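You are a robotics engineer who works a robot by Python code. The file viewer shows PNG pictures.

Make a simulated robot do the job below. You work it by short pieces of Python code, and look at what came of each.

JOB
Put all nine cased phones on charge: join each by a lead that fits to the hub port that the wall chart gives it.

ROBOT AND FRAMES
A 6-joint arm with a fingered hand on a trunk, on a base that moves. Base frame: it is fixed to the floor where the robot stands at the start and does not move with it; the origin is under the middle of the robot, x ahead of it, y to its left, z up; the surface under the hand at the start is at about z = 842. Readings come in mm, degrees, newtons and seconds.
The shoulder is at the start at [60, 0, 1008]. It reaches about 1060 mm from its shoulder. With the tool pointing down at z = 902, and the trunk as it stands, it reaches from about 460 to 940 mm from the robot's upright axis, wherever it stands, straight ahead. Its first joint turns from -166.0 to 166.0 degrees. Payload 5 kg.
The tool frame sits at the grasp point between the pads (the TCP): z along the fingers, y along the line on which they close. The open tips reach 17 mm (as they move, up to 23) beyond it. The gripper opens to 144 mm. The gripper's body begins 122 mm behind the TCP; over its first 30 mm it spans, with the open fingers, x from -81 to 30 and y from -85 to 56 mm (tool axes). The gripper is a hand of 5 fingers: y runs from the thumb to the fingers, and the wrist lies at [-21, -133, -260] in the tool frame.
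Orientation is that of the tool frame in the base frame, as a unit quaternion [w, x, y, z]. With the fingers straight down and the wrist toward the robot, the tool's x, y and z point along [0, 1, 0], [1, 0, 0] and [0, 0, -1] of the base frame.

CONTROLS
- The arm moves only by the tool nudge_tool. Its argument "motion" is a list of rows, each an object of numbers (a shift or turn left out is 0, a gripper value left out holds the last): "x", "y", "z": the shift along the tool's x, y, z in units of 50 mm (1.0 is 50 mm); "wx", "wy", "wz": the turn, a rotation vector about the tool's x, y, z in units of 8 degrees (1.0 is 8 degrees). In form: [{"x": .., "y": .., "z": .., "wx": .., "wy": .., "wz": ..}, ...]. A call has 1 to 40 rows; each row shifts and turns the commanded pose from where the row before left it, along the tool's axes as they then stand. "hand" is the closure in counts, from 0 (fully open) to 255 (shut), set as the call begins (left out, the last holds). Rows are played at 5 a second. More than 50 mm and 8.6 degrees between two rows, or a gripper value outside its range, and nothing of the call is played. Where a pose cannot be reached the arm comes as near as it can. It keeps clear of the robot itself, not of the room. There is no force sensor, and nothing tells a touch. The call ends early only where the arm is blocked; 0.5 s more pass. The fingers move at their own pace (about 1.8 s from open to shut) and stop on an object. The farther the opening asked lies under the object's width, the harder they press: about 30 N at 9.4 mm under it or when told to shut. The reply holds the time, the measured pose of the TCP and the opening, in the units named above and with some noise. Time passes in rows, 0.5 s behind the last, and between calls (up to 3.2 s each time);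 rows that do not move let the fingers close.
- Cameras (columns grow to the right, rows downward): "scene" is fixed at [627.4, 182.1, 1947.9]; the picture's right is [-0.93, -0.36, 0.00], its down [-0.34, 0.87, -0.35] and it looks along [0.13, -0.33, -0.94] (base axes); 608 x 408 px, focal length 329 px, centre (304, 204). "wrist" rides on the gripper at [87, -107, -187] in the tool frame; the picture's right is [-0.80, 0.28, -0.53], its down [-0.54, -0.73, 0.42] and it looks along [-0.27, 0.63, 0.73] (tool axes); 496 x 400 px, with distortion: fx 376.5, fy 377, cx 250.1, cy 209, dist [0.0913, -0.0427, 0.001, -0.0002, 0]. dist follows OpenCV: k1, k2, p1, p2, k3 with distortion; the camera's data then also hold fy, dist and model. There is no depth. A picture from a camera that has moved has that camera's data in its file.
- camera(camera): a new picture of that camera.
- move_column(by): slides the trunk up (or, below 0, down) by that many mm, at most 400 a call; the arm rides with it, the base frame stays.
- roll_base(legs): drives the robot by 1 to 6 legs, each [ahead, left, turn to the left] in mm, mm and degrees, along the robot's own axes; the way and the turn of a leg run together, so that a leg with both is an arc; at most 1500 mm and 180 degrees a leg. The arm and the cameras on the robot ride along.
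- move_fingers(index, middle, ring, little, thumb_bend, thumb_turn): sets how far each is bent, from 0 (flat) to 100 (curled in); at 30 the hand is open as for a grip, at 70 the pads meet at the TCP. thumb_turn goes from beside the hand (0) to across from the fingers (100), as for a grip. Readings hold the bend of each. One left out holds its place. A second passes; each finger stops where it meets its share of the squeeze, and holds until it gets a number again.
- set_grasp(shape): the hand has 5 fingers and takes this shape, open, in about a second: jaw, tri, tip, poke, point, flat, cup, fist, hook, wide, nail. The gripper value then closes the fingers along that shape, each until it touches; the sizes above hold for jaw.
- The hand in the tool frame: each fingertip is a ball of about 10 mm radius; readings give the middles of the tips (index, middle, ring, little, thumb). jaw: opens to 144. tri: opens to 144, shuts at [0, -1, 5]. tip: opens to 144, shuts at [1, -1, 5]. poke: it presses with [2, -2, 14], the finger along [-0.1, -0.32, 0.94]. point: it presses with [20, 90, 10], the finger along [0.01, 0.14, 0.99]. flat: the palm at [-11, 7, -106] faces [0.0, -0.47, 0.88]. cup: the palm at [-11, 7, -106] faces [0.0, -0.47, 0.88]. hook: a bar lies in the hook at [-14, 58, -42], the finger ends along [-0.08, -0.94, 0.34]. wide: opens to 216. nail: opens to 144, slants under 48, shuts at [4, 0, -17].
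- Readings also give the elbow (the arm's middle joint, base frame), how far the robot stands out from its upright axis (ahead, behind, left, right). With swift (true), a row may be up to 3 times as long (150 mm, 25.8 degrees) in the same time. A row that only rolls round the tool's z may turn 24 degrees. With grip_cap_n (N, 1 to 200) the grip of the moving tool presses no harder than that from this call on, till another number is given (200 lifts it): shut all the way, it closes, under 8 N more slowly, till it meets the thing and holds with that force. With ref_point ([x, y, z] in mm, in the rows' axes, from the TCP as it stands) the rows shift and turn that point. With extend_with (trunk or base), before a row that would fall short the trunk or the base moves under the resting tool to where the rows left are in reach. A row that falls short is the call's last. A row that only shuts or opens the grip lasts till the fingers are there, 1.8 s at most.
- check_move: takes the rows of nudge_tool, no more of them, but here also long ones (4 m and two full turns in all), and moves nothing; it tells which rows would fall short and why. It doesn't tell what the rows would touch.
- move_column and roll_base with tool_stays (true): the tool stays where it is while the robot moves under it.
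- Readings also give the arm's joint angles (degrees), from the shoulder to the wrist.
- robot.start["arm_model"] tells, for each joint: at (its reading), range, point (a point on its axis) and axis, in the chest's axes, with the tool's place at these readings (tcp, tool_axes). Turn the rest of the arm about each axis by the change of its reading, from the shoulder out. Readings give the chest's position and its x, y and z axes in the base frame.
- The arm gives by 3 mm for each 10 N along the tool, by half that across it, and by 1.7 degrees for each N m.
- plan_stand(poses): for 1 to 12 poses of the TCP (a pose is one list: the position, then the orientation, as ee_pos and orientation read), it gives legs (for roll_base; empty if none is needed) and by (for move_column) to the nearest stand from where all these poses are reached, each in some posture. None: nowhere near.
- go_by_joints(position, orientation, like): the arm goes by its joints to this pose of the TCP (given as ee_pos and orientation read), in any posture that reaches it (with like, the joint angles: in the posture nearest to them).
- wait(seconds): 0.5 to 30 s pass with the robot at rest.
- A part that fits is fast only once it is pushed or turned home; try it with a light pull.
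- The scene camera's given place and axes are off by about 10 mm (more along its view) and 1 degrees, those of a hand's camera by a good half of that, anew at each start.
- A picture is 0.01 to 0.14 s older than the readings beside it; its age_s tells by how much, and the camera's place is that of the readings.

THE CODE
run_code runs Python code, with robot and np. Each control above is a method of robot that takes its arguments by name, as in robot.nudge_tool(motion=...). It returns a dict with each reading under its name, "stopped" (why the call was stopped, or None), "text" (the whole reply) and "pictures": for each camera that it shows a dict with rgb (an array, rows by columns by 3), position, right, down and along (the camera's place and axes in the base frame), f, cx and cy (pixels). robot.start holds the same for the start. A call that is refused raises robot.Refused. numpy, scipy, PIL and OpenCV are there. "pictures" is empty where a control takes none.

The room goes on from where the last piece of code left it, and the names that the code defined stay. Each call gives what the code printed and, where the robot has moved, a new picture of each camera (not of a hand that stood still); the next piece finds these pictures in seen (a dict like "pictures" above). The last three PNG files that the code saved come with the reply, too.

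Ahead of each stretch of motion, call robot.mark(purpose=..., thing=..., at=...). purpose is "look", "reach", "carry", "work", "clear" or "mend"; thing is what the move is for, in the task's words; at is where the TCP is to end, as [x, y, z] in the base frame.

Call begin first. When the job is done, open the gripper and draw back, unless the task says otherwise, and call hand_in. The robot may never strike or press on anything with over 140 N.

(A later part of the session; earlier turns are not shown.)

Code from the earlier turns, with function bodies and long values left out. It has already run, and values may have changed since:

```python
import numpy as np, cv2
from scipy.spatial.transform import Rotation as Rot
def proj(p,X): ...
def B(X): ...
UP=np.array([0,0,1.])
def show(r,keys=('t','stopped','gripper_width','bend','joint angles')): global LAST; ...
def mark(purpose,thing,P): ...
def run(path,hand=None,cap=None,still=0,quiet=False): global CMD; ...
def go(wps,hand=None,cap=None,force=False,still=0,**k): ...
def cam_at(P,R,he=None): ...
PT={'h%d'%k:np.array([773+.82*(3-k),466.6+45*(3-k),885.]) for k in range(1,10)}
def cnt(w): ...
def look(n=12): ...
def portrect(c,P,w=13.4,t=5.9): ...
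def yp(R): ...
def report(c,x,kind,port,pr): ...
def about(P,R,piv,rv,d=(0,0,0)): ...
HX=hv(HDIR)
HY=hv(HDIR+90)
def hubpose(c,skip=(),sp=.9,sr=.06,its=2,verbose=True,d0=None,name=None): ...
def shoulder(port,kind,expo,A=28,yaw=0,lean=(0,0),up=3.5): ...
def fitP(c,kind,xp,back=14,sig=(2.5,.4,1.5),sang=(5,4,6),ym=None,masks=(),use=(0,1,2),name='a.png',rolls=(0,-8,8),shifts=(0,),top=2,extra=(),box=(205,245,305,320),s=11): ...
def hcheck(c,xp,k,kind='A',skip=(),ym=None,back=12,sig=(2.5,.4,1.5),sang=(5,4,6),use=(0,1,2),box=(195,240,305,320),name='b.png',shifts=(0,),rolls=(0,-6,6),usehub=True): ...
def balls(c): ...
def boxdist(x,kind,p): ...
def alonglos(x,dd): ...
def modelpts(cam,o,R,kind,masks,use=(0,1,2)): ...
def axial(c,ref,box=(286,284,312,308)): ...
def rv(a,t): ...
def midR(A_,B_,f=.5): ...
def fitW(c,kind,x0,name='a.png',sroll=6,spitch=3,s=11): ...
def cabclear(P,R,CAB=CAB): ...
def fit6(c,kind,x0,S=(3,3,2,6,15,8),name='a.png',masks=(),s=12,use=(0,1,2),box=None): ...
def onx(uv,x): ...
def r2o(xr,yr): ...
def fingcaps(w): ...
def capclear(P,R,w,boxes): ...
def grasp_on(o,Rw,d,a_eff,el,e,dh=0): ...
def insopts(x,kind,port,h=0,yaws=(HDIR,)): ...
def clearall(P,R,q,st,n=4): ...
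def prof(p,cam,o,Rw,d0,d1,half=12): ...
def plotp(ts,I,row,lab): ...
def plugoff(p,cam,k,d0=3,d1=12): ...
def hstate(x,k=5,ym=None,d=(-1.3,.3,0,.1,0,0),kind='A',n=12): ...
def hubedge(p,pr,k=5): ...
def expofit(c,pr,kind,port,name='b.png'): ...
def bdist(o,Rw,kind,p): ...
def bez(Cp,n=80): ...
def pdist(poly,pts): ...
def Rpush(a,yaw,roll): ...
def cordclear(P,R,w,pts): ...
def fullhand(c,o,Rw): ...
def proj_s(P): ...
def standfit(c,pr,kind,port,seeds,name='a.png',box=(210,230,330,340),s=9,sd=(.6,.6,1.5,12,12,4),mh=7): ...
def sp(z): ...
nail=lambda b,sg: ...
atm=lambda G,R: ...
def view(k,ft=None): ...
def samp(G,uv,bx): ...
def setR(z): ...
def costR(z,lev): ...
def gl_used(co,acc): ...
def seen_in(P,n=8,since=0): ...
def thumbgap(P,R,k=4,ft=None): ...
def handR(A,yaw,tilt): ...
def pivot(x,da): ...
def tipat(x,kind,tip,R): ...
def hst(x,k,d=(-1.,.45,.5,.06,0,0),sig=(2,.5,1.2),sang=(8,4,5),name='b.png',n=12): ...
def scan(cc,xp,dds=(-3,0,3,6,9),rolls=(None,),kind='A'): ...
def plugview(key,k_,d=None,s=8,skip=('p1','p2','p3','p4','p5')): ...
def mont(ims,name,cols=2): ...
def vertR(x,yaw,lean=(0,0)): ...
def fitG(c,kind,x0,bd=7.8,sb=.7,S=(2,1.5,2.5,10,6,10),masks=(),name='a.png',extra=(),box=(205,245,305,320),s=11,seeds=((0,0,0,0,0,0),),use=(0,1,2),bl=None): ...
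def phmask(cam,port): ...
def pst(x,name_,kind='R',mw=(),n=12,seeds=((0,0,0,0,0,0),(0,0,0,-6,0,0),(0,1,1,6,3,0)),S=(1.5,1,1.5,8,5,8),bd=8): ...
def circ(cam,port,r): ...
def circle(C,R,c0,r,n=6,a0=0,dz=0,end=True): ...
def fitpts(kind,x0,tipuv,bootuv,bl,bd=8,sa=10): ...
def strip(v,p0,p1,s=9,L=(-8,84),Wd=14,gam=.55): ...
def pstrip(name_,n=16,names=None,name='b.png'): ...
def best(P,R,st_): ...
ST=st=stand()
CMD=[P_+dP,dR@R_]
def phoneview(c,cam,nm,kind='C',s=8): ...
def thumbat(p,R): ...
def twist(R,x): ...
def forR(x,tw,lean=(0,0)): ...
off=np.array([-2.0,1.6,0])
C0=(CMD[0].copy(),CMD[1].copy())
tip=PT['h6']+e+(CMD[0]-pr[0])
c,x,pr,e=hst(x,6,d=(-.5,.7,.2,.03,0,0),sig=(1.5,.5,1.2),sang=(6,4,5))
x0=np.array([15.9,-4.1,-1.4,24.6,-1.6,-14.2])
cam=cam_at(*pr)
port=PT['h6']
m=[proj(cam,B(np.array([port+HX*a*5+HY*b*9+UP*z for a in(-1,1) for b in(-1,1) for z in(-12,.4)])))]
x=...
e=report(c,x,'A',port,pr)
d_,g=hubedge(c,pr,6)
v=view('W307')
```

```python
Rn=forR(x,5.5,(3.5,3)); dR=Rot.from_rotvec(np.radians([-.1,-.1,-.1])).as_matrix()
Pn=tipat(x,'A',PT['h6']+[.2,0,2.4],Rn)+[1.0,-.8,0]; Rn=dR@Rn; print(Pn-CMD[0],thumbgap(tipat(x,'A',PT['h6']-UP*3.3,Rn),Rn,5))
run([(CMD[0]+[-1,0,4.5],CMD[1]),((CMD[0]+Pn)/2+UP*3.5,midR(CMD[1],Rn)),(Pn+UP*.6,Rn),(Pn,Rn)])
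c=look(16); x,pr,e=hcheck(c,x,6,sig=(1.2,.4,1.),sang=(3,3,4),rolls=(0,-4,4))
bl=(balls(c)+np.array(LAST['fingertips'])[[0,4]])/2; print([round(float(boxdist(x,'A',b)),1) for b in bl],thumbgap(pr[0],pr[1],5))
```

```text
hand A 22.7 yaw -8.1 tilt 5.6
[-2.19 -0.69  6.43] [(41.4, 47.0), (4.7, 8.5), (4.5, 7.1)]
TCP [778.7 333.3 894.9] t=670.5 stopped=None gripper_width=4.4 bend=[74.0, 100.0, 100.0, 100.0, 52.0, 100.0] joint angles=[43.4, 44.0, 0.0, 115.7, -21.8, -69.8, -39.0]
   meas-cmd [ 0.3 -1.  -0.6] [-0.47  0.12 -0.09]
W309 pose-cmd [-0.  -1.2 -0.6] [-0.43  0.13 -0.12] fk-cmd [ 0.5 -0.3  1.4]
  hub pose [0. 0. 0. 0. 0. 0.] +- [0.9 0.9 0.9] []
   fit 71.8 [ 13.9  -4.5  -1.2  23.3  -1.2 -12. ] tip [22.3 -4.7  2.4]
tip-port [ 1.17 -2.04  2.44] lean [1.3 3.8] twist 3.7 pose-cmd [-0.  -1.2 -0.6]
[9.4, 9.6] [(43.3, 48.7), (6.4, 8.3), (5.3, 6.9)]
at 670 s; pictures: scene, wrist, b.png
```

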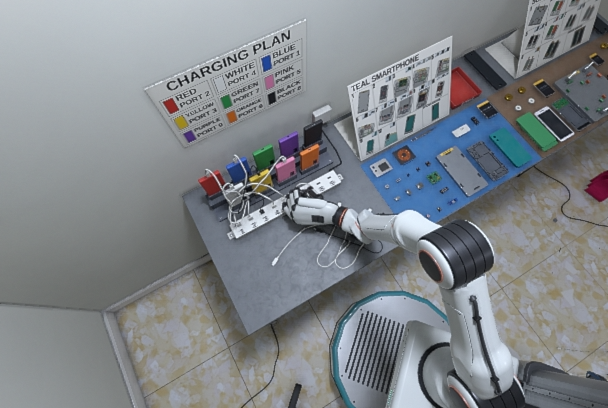

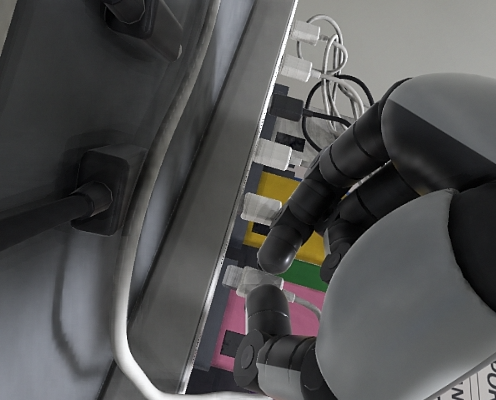

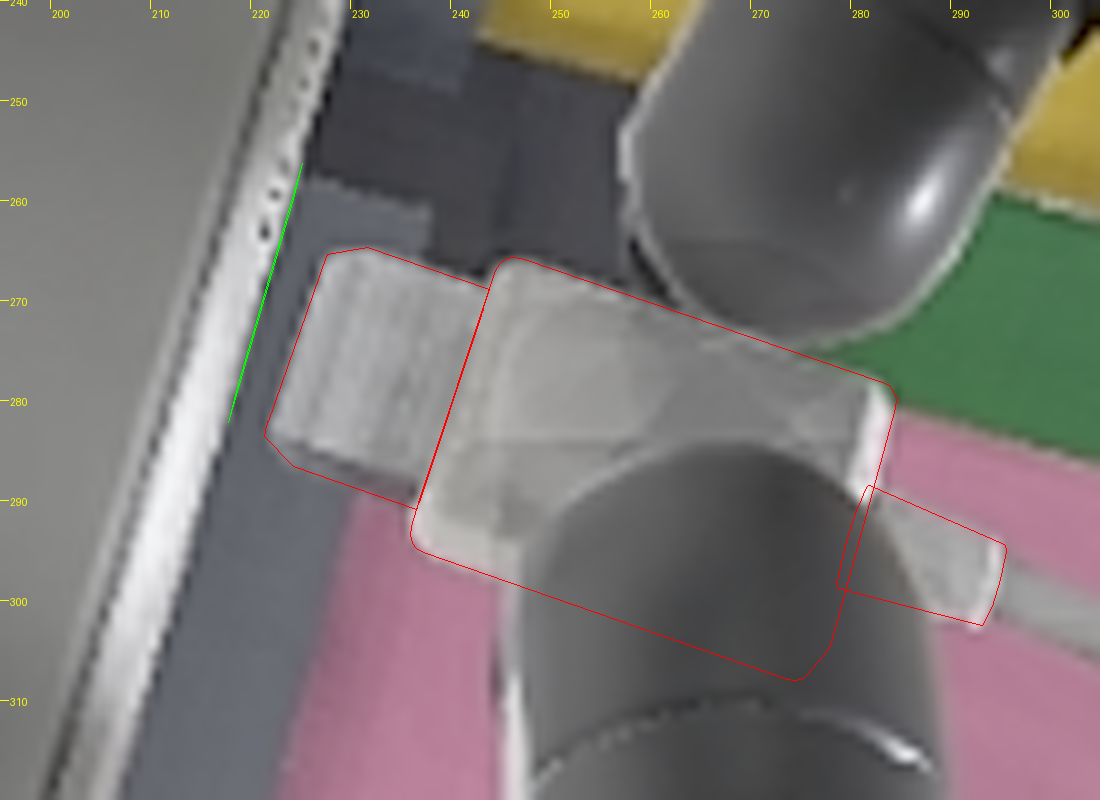

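```python
C0=(CMD[0].copy(),CMD[1].copy()); tip=PT['h6']+e+(CMD[0]-pr[0])
run([about(*C0,tip,[0,0,yw],d=d) for yw,d in ((1,[-.3,1.3,-.3]),(1.5,[-.4,1.9,-1.5]),(1.5,[-.4,1.8,-3.5]),(0,[-.2,1.8,-5]),(3,[0,1.8,-6.3]),(1.5,[0,1.8,-7.5]))],cap=14)
c,x,pr,e=hst(x,6,d=(-.5,.7,.2,.03,0,0),sig=(1.5,.4,1.),sang=(3,3,4)); print(thumbgap(pr[0],pr[1],5))
```

```text
TCP [777.7 337.2 888.3] t=672.2 stopped=None gripper_width=4.0 bend=[74.0, 100.0, 100.0, 100.0, 52.0, 100.0] joint angles=[44.0, 45.4, 0.0, 114.7, -23.7, -70.9, -38.0]
   meas-cmd [-0.7  0.9  0.3] [-0.15  0.26  0.03]
W310 pose-cmd [-1.2 -0.2 -0.1] [-0.18  0.25 -0.02] fk-cmd [-0.2  0.2  1.1]
   fit 63.9 [ 10.4  -4.   -2.4  19.1   1.7 -10.7] tip [19.1 -3.8  0.6]
tip-port [-0.87  2.23 -0.58] lean [-2.7  7.5] twist 3.9 pose-cmd [-1.7  0.5  0.1]
depth -0.58 [9.9, 10.1] [[6.7, 12.3, -15.4], [2.2, -18.5, -16.8]]
[(40.3, 46.0), (5.6, 10.2), (5.6, 8.9)]
at 672 s; pictures: scene, wrist, b.png
```

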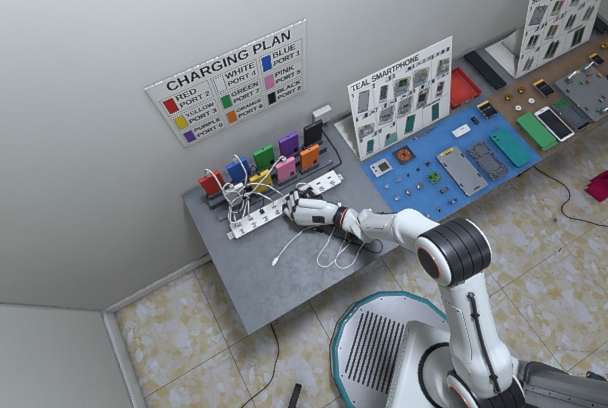

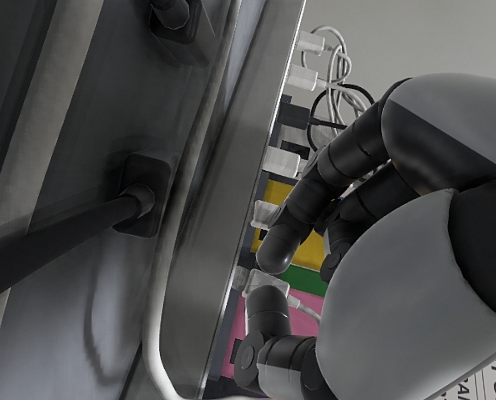

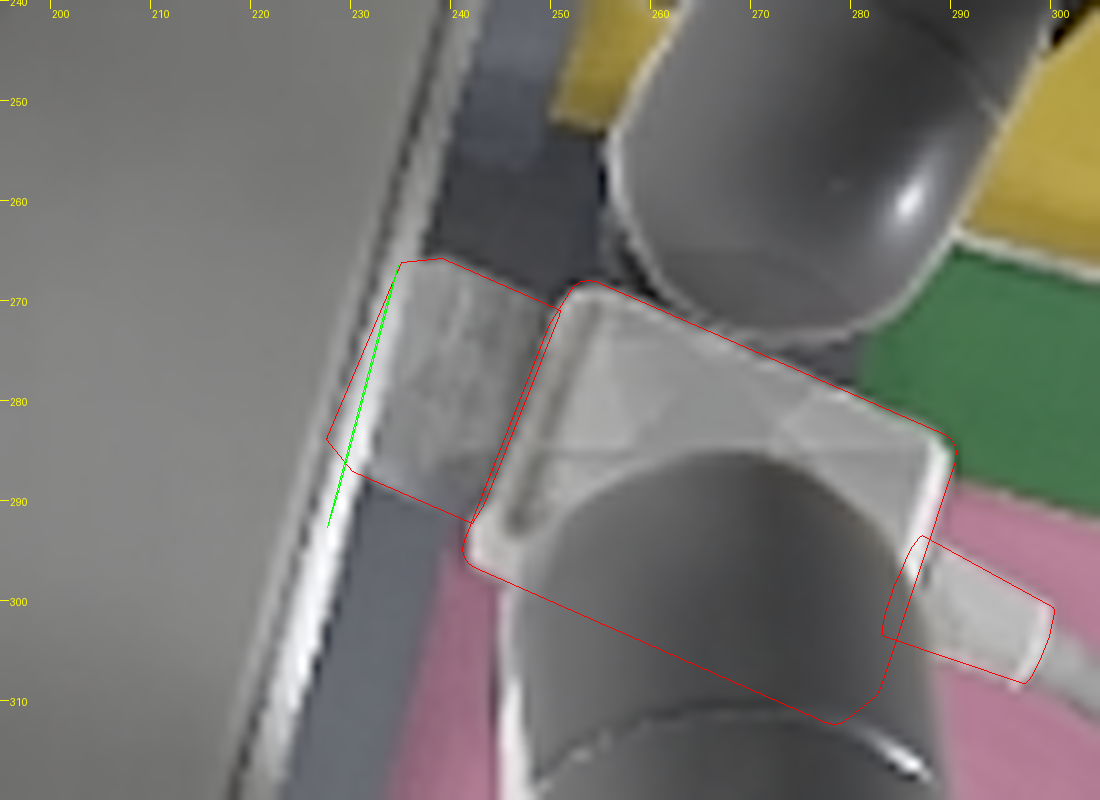

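```python
C0=(CMD[0].copy(),CMD[1].copy()); tip=PT['h6']+e+(CMD[0]-pr[0])
print(clearall(*about(*C0,tip,[-2.5,0,3],d=[.6,-2.2,-3]),LAST['joint angles'],st,2),thumbgap(*about(pr[0],pr[1],PT['h6']+e,[-2.5,0,3],d=[.6,-2.2,-2.7]),5))
run([about(*C0,tip,[rx,0,yw],d=d) for rx,yw,d in ((-1,.7,[.3,-1.0,.8]),(-2,1.5,[.6,-2.0,.5]),(-2.5,1.5,[.6,-2.2,-.7]),(-2.5,1.5,[.6,-2.0,-1.8]))],cap=15)
c,x,pr,e=hst(x,6,d=(-.5,.7,.2,.03,0,0),sig=(1.5,.4,1.),sang=(3,3,4)); print(thumbgap(pr[0],pr[1],5))
```

```text
[(-1, ('cam', 'table'), [564.0, 239.0, 864.0]), (14, ('knuckle', 'hub'), [740.0, 393.0, 900.0])] [(41.9, 47.7), (7.5, 12.6), (7.2, 11.3)]
TCP [777.7 335.  886.8] t=673.5 stopped=None gripper_width=3.5 bend=[74.0, 100.0, 100.0, 100.0, 53.0, 100.0] joint angles=[44.3, 45.1, 0.0, 114.3, -26.4, -68.9, -39.8]
   meas-cmd [-1.2 -0.2  0.7] [-0.26  0.3  -0.12]
W311 pose-cmd [-1.6 -0.8 -0. ] [-0.3   0.27 -0.09] fk-cmd [-0.6 -0.   1.3]
   fit 61.0 [ 10.3  -3.5  -2.1  18.6   4.2 -10.7] tip [19.  -2.8  0.9]
tip-port [-0.29  0.44 -2.29] lean [-3.1  7.3] twist 5.2 pose-cmd [-2.1 -0.1  0.2]
depth -1.78 [10.7, 10.3] [[5.2, 12.1, -14.9], [2.2, -18.5, -16.8]]
[(42.2, 47.9), (6.6, 11.3), (5.8, 9.9)]
at 674 s; pictures: scene, wrist, b.png
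```

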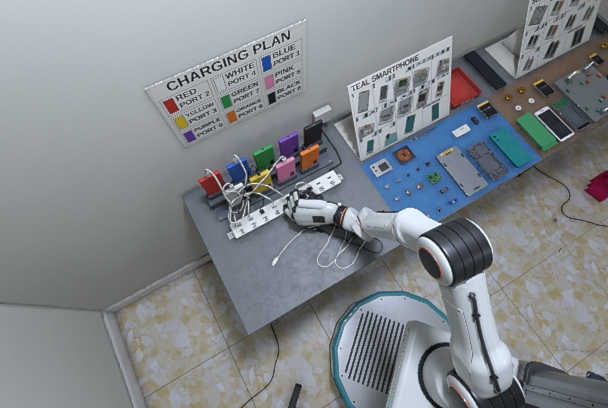

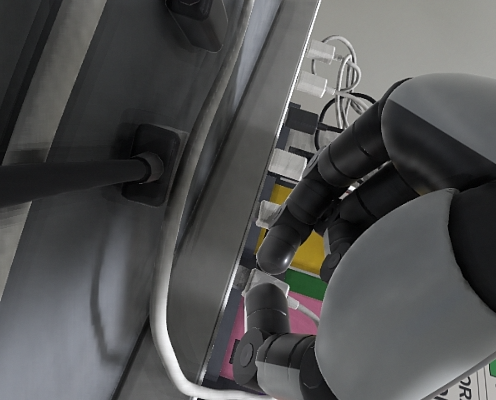

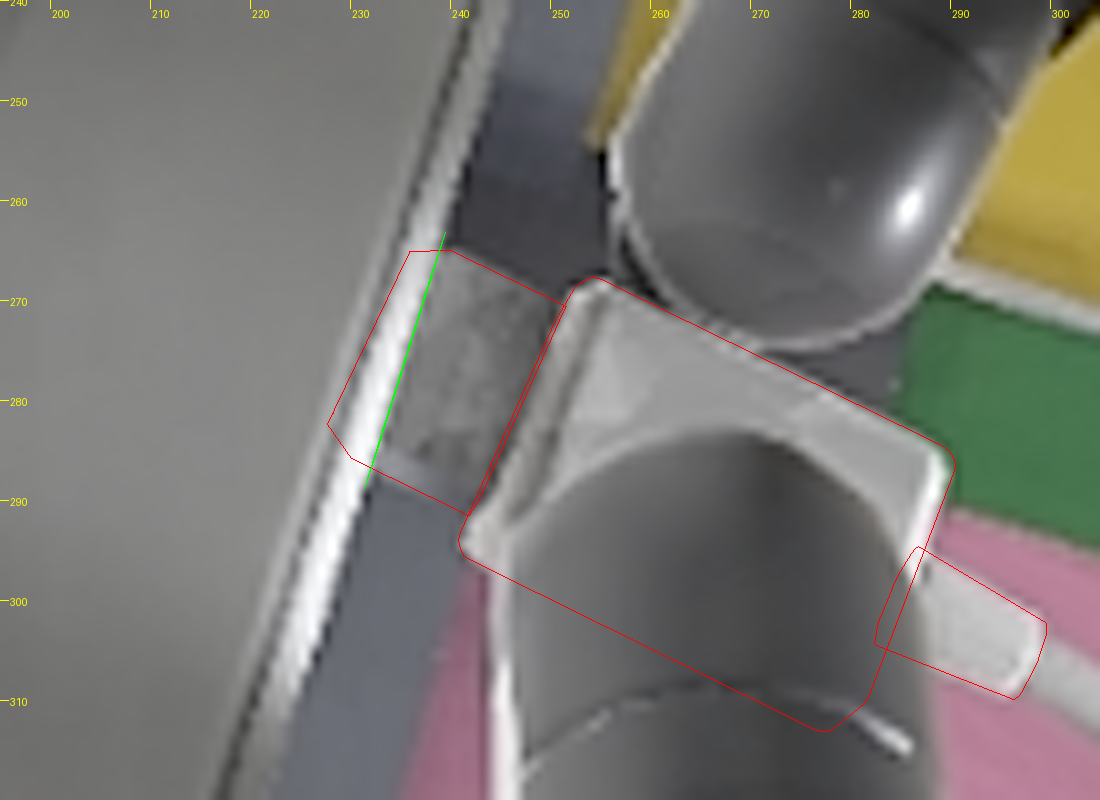

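```python
C0=(CMD[0].copy(),CMD[1].copy()); tip=PT['h6']+e+(CMD[0]-pr[0])
run([about(*C0,tip,[rx,0,yw],d=d) for rx,yw,d in ((-1.5,.5,[-.2,.5,-.4]),(-3,-1,[-.5,1.0,-1.2]),(-4,2,[-.6,1.2,-2.2]),(-4,-.5,[-.6,1.2,-3.]),(-4,1.5,[-.6,1.2,-3.6]))])
c,x,pr,e=hst(x,6,d=(-.5,.7,.2,.03,0,0),sig=(1.5,.4,1.),sang=(4,4,5)); print(thumbgap(pr[0],pr[1],5))
```

```text
TCP [776.9 336.6 883.9] t=674.9 stopped=None gripper_width=3.5 bend=[74.0, 100.0, 100.0, 100.0, 53.0, 100.0] joint angles=[43.7, 44.3, 0.0, 114.3, -28.2, -65.5, -43.7]
   meas-cmd [-1.4 -1.3  1.5] [-0.51  0.12 -0.16]
W312 pose-cmd [-1.2 -1.4  2.5] [-0.46  0.08 -0.15] fk-cmd [ 0.2 -0.8  3.9]
   fit 58.2 [  9.2  -3.1  -0.5  24.5   4.9 -10.4] tip [17.5 -2.3  3.3]
tip-port [ 2.36  1.35 -2.89] lean [2.8 3.4] twist 6.8 pose-cmd [-1.7 -0.7  2.7]
depth -3.32 [11.0, 10.4] [[5.2, 12.1, -14.9], [2.2, -18.5, -16.8]]
[(40.3, 46.0), (6.4, 11.9), (6.5, 10.6)]
at 675 s; pictures: scene, wrist, b.png
```

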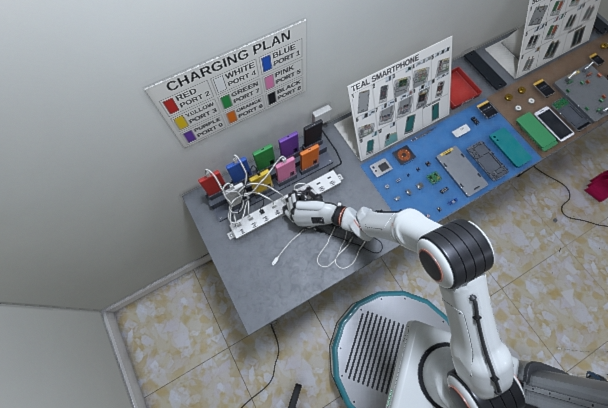

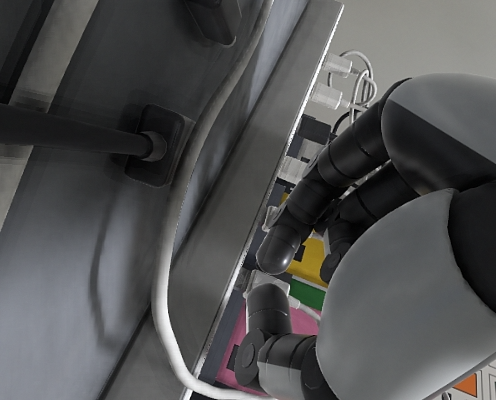

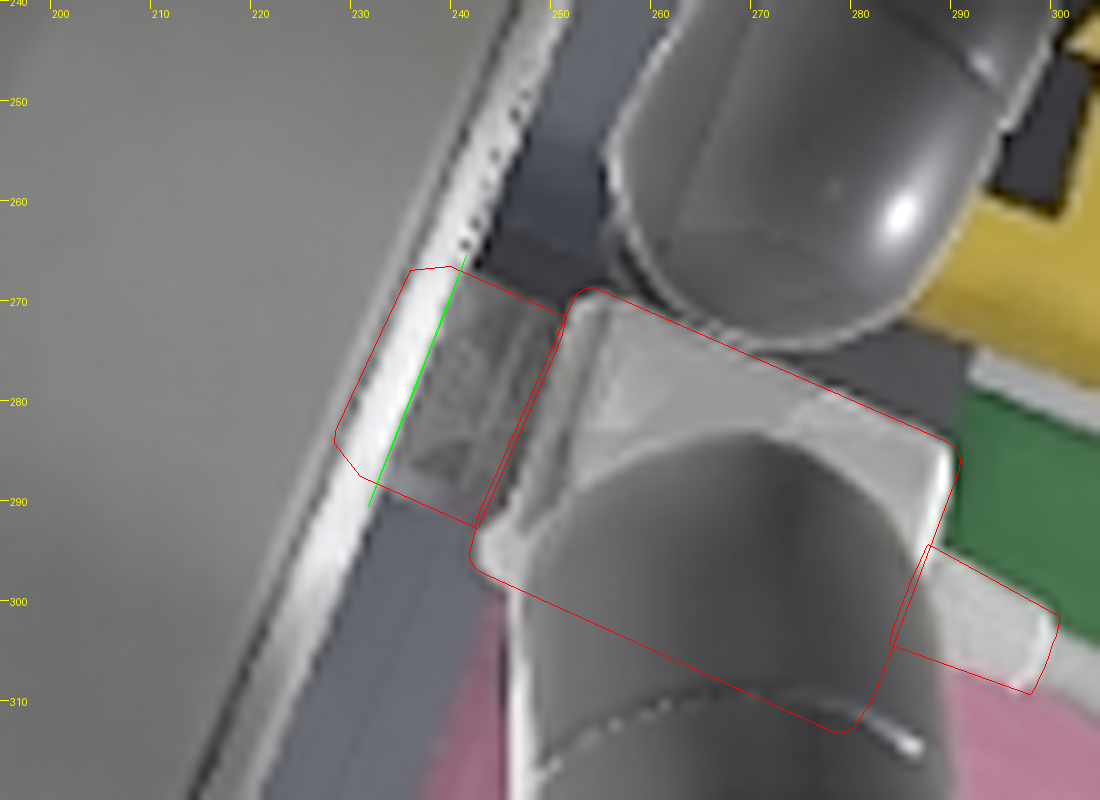

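```python
C0=(CMD[0].copy(),CMD[1].copy()); tip=PT['h6']+[0,0,-3]+(CMD[0]-pr[0])
run([about(*C0,tip,[rx,0,yw],d=d) for rx,yw,d in ((-1,-2.5,[-.5,.5,-.3]),(-1.5,.5,[-.8,.6,-.7]),(-1.5,-2,[-.5,.6,-1.1]),(-1.5,-1,[-.6,.6,-1.2]))])
x=np.array([10.,-3.7,-2.1,19.5,3,-10.5])
c,x,pr,e=hst(x,6,d=(-.5,.7,.2,.03,0,0),sig=(1.2,.3,.8),sang=(3,4,5)); print(thumbgap(pr[0],pr[1],5))
mont([plugview(c['key'],k,d=(-.5,.7,.2,.03,0,0)) for k in (5,4)],'a.png')
```

```text
TCP [776.6 337.9 884. ] t=676.0 stopped=None gripper_width=2.9 bend=[74.0, 100.0, 100.0, 100.0, 52.0, 100.0] joint angles=[42.7, 44.0, 0.0, 115.0, -25.8, -64.4, -46.3]
   meas-cmd [-1.2 -0.9  2.9] [-0.35 -0.13 -0.28]
W313 pose-cmd [-1.4 -1.9  2.8] [-0.36 -0.12 -0.31] fk-cmd [-0.1 -0.9  3.5]
   fit 52.9 [  8.6  -3.8  -1.2  22.    2.8 -10.2] tip [17.2 -3.3  2.2]
tip-port [ 0.66  0.56 -3.02] lean [0.3 0.1] twist 5.2 pose-cmd [-1.9 -1.2  3. ]
depth -3.41 [9.5, 8.9] [[5.0, 10.5, -14.6], [1.3, -18.1, -15.6]]
[(39.0, 44.7), (6.8, 12.6), (6.5, 11.2)]
at 676 s; pictures: scene, wrist, b.png, a.png
```

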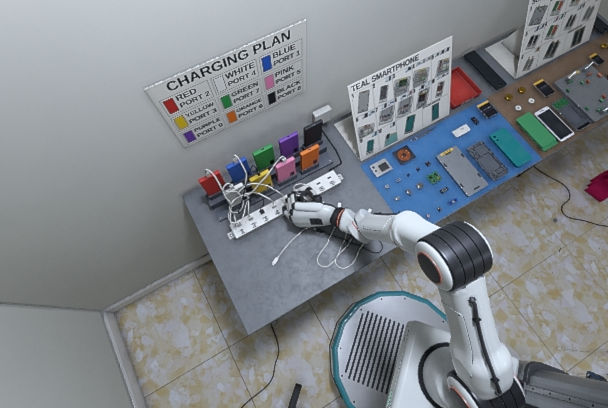

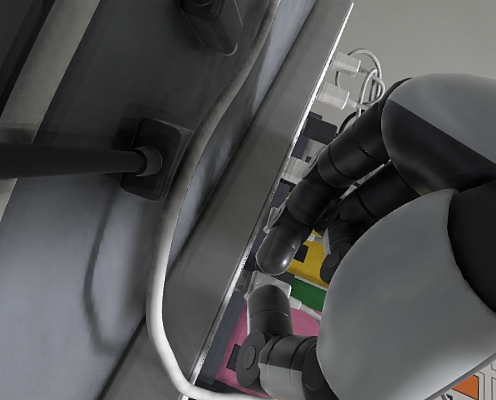

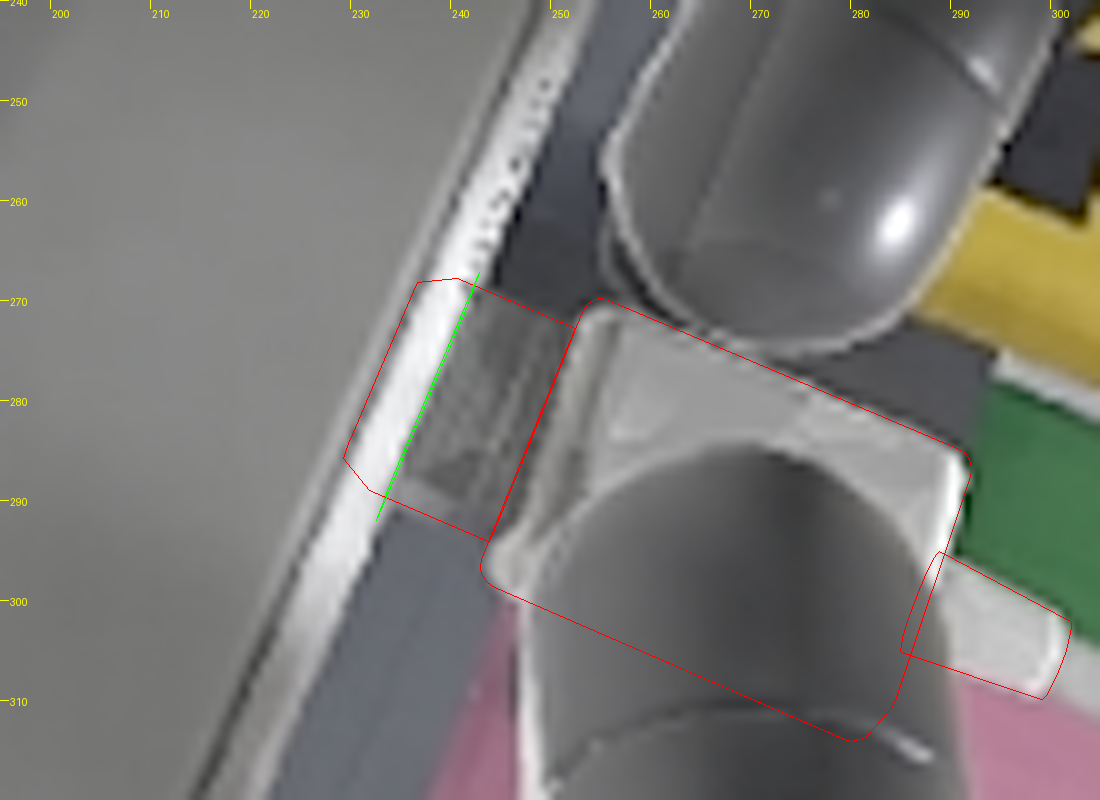

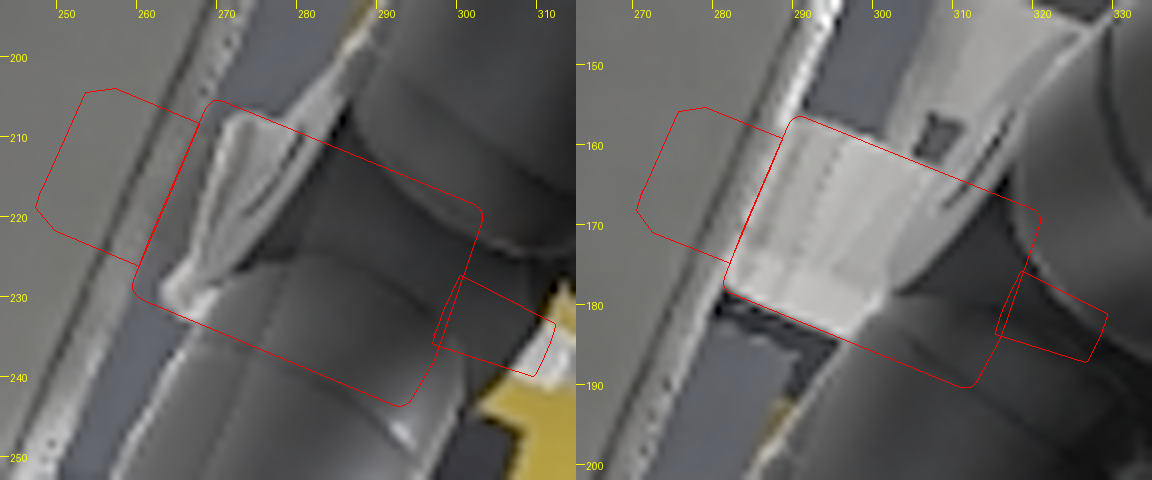

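```python
run([(CMD[0]+[-.8,-.3,1.5],CMD[1]),(CMD[0]+[-1.4,-.6,3.],CMD[1])])
run([tuple(CMD)],hand=cnt(19))
Ps,Rs=shoulder(PT['h6']+[-1.8,0,0],'A',5.8,A=30,yaw=1,up=4.5); Ps=Ps+[.8,-.5,.8]; print(Ps-CMD[0],thumbgap(Ps,Rs,5))
Pm=CMD[0]+UP*(Ps[2]-CMD[0][2])*.7+np.r_[(Ps-CMD[0])[:2]*.2,0]
go([(Pm,midR(CMD[1],Rs,.6)),(Ps,Rs)],v=9,acc=2)
c=look(16); pr=hubpose(c,skip=('p1','p2','p3','p4','p5','p6'))
z6,o6,R6_=standfit(c,pr,'A',PT['h6'],[(0,0,3.4,0,0,4),(0,0,3.4,-4,-4,4),(0,0,3.4,4,4,4)],box=(195,230,305,330),s=9)
top=o6-R6_[:,0]*23.3; print('top',(top-PT['h6']).round(1),'balls',(pr[0]+np.array(LAST['fingertips'])[[0,4]]@pr[1].T-top).round(1))
mont([plugview(c['key'],k,skip=('p1','p2','p3','p4','p5','p6')) for k in (5,4)],'b.png')
```

```text
TCP [776.4 337.3 884.1] t=676.6 stopped=None gripper_width=2.9 bend=[74.0, 100.0, 100.0, 100.0, 52.0, 100.0] joint angles=[42.7, 43.7, 0.0, 115.2, -25.8, -64.2, -46.3]
   meas-cmd [ 0.  -0.9  0. ] [-0.47 -0.07 -0.36]
TCP [774.9 337.6 882.6] t=677.7 stopped=None gripper_width=20.3 bend=[72.0, 94.0, 95.0, 96.0, 49.0, 100.0] joint angles=[42.7, 43.8, 0.0, 115.4, -25.8, -64.3, -46.3]
   meas-cmd [-1.5 -0.6 -1.5] [-0.21  0.17 -0.41]
[ 9.57 -3.66 15.54] [(49.1, 52.8), (6.7, 4.9), (7.7, 3.9)]
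  sim: rows 4 err 0.0 jump 9 margin 33 q5 58..63 clear 13 ('knuckle', 'hub') q [ 46.  42.   0. 109. -49. -58. -26.]
TCP [785.3 332.3 898.8] t=679.2 stopped=None gripper_width=20.3 bend=[72.0, 93.0, 95.0, 96.0, 50.0, 100.0] joint angles=[46.4, 41.6, 0.0, 108.9, -48.9, -57.9, -26.3]
   meas-cmd [-0.7 -2.3 -0.8] [-0.11  0.32  0.  ]
W314 pose-cmd [-0.7 -2.1 -0.9] [-0.06  0.27 -0.11] fk-cmd [-0.3 -2.  -0.1]
  hub pose [-0.67  0.22 -0.31  0.11  0.   -0.03] +- [0.25 0.19 0.08] [('d1', np.float64(0.9), [-0.1, -0.1]), ('d2', np.float64(0.89), [0.0, -0.1]), ('d3', np.float64(0.91), [0.0, 0.0]), ('d4', np.float64(0.92), [-0.1, 0.2]), ('d5', np.float64(0.92), [-0.0, 0.2]), ('d6', np.float64(0.95), [0.0, -0.1]), ('d7', np.float64(0.94), [0.0, -0.1]), ('p7', np.float64(0.96), [-0.1, 0.5])]
  stand [(np.float64(31.7), [-0.1, -0.0, 4.8, -3.7, -0.9, -1.3]), (np.float64(29.3), [0.4, -0.8, 3.9, 6.9, 7.4, -0.9]), (np.float64(26.5), [0.3, -0.8, 3.4, 3.3, 1.6, 3.0])]
top [-2.2 -0.5 27.6] balls [[  0.4  19.4   5. ]
 [ -1.3 -21.7   6.8]]
at 680 s; pictures: scene, wrist, a.png, b.png
```

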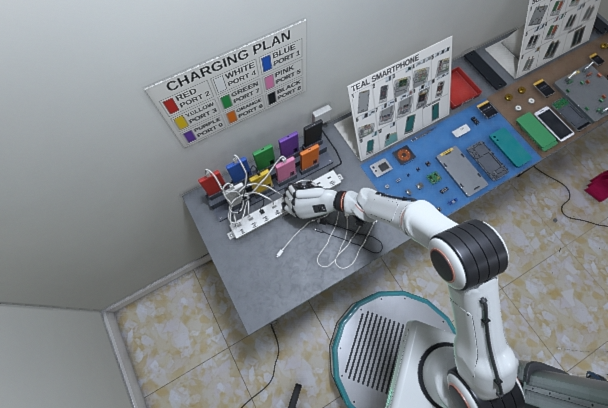

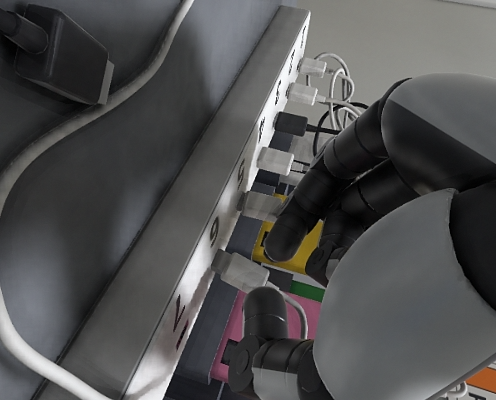

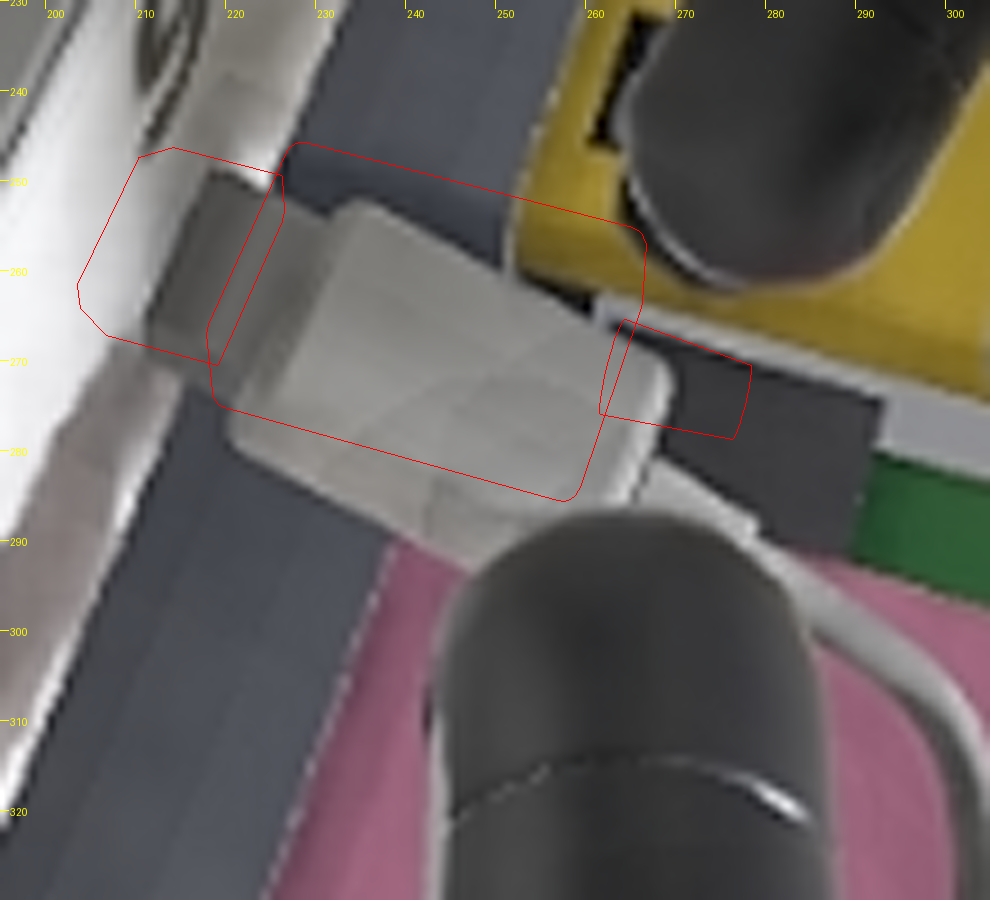

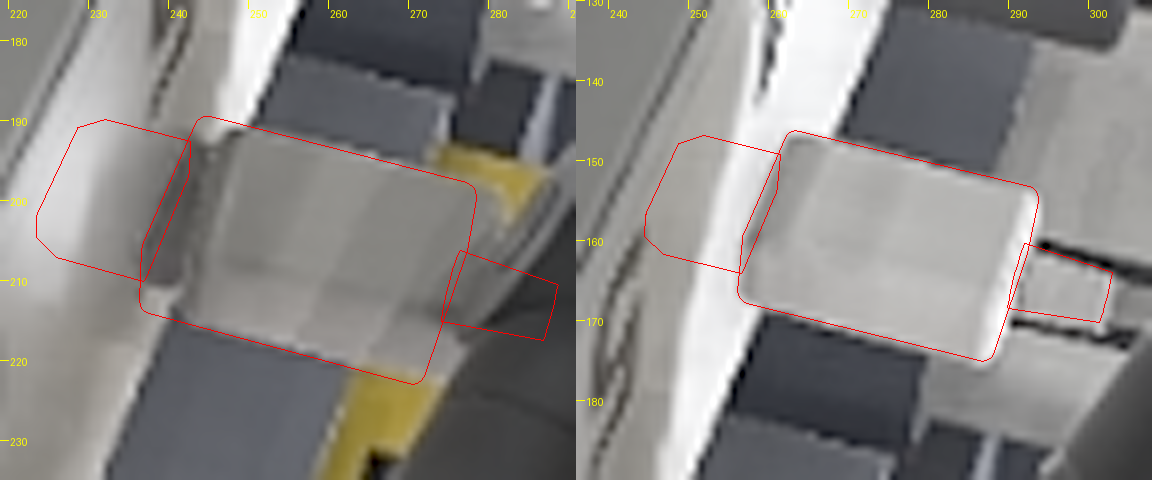

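```python
for sd_,n_ in (((0,0,3.,10,-8,4),'a.png'),((0,0,3.,18,-2,4),'b.png'),((0,0,3.,0,-14,4),'c.png')):
    z6,o6,R6_=standfit(c,pr,'A',PT['h6'],[sd_],box=(195,230,305,330),s=9,name=n_,sd=(.8,.8,1.5,20,20,5))
    top=o6-R6_[:,0]*23.3; print('top',(top-PT['h6']).round(1),'balls',(pr[0]+np.array(LAST['fingertips'])[[0,4]]@pr[1].T-top).round(1))
```

```text
stand [(np.float64(61.4), [0.0, 0.0, 1.7, 9.1, -7.9, -2.3])]
top [ 5.1 -4.4 30.1] balls [[ -6.9  23.3   2.5]
 [ -8.6 -17.8   4.4]]
  stand [(np.float64(59.8), [-0.1, 0.0, 2.0, 11.0, -6.9, -1.9])]
top [ 6.1 -3.9 29.7] balls [[ -7.9  22.8   2.9]
 [ -9.6 -18.3   4.8]]
  stand [(np.float64(46.5), [-0.2, 0.3, 3.5, -1.1, -13.4, -5.8])]
top [-0.8 -7.2 28.1] balls [[ -0.9  26.1   4.5]
 [ -2.7 -15.    6.4]]
at 680 s; pictures: a.png, b.png, c.png
```

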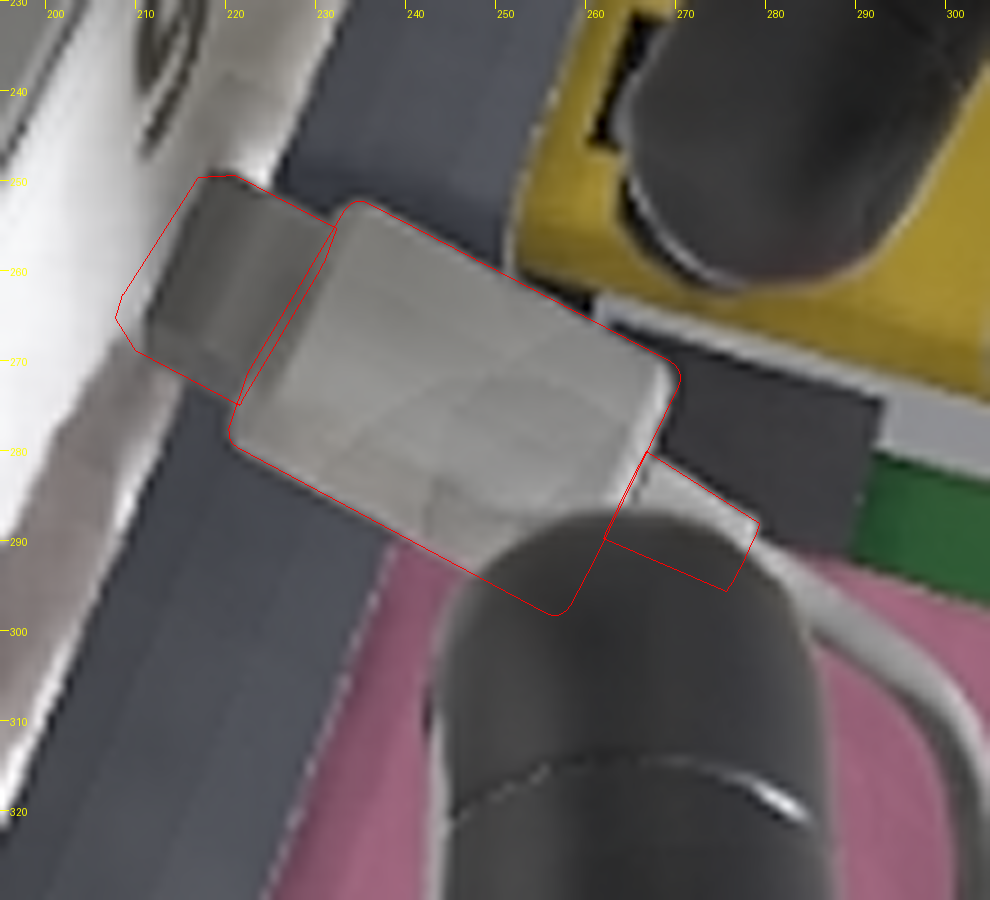

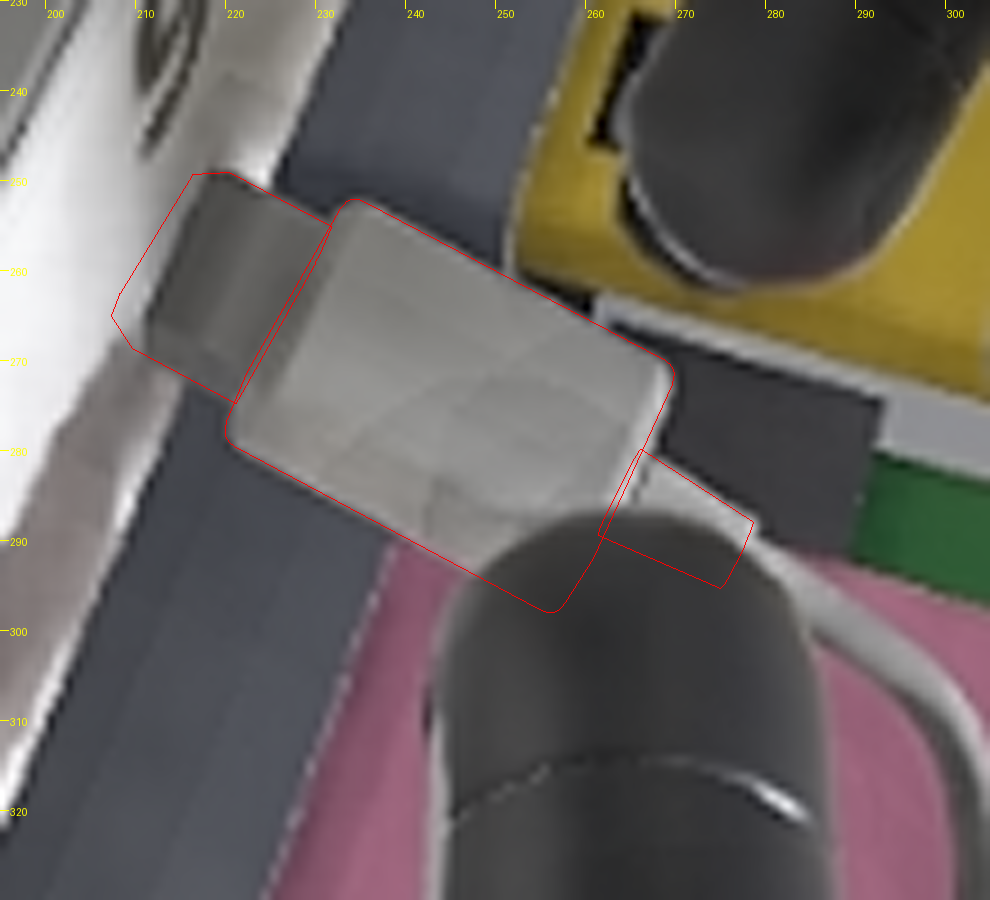

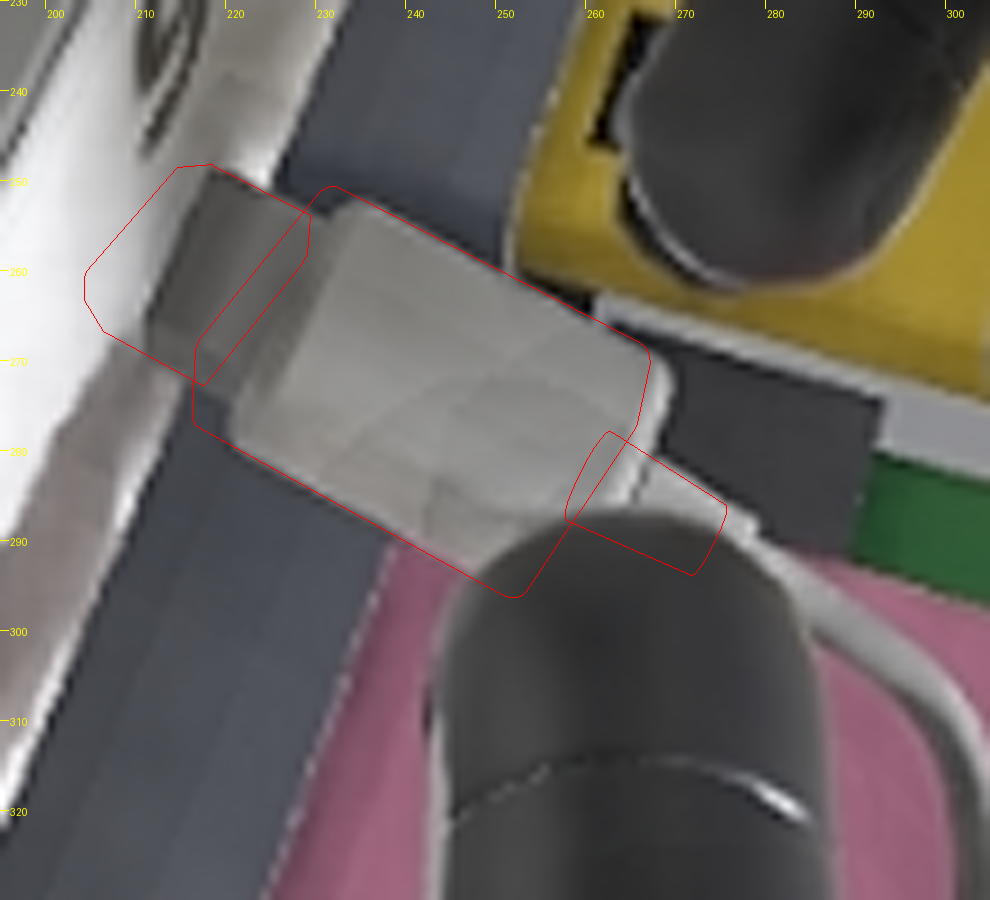

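```python
z6,o6,R6_=standfit(c,pr,'A',PT['h6'],[(0,0,3.,10,-8,4)],name=None,sd=(.8,.8,1.5,20,20,5))
top=o6-R6_[:,0]*23.3; G=top-R6_[:,0]*4.0+[.8,0,0]
Rs=handR(30,2,4); Ps=G-Rs@np.array([3.6,-1.6,-16.9])+(CMD[0]-pr[0])*[1,.7,1]; print(Ps-CMD[0],thumbgap(Ps-UP*3.3,Rs,5))
mark('mend','hub plug in port 6 (tipped by its cord)',Ps)
run([((CMD[0]+Ps)/2+UP*.5,midR(CMD[1],Rs)),(Ps,Rs),(Ps,Rs)])
run([(Ps,Rs)],hand=255,cap=11,still=1)
c=look(12); pr=hubpose(c,skip=('p1','p2','p3','p4','p5','p6'))
z6,o6,R6_=standfit(c,pr,'A',PT['h6'],[(0,0,2.,10,-8,0),(0,0,2.,15,-10,0),(0,0,2.,4,-4,0)],box=(195,230,305,330),s=9,sd=(.8,.8,1.5,20,20,5))
top=o6-R6_[:,0]*23.3; print('top',(top-PT['h6']).round(1),'balls',(pr[0]+np.array(LAST['fingertips'])[[0,4]]@pr[1].T-top).round(1))
```

```text
stand [(np.float64(61.4), [0.0, 0.0, 1.7, 9.1, -7.9, -2.3])]
[ 8.88 -2.55  0.95] [(50.7, 55.3), (6.6, 2.6), (5.4, 1.2)]
TCP [794.  330.3 900. ] t=681.2 stopped=None gripper_width=19.3 bend=[73.0, 93.0, 95.0, 96.0, 50.0, 100.0] joint angles=[47.9, 43.9, 0.0, 105.9, -50.5, -62.2, -21.0]
   meas-cmd [-0.9 -1.8 -0.6] [-0.32  0.31 -0.1 ]
TCP [794.3 330.3 900.4] t=683.0 stopped=None gripper_width=4.8 bend=[74.0, 99.0, 100.0, 100.0, 53.0, 100.0] joint angles=[47.9, 43.8, 0.0, 105.9, -50.2, -62.2, -21.1]
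   meas-cmd [-0.5 -1.7 -0.2] [-0.27  0.33 -0.19]
W315 pose-cmd [-0.1 -2.1 -0.5] [-0.24  0.22 -0.2 ] fk-cmd [ 0.4 -1.5  1.5]
  hub pose [-0.69  0.58  0.41  0.06  0.01 -0.01] +- [0.26 0.22 0.09] [('d1', np.float64(0.85), [0.0, 0.2]), ('d2', np.float64(0.88), [-0.0, -0.1]), ('d3', np.float64(0.93), [0.0, -0.1]), ('d4', np.float64(0.9), [-0.1, 0.3]), ('d5', np.float64(0.93), [-0.1, 0.3]), ('d6', np.float64(0.96), [0.0, -0.1]), ('d7', np.float64(0.94), [0.0, -0.0]), ('p7', np.float64(0.91), [-0.1, 0.8])]
  stand [(np.float64(42.9), [-0.0, 0.4, -0.2, 37.1, -7.5, -2.3]), (np.float64(41.9), [0.2, 0.5, -0.3, 41.0, -4.6, -0.4]), (np.float64(22.3), [0.7, -0.5, -0.1, 8.1, -4.2, 0.1])]
top [19.5 -3.6 25.9] balls [[-11.9  11.8   7.4]
 [-11.6 -16.1   8.9]]
at 683 s; pictures: scene, wrist, a.png
```

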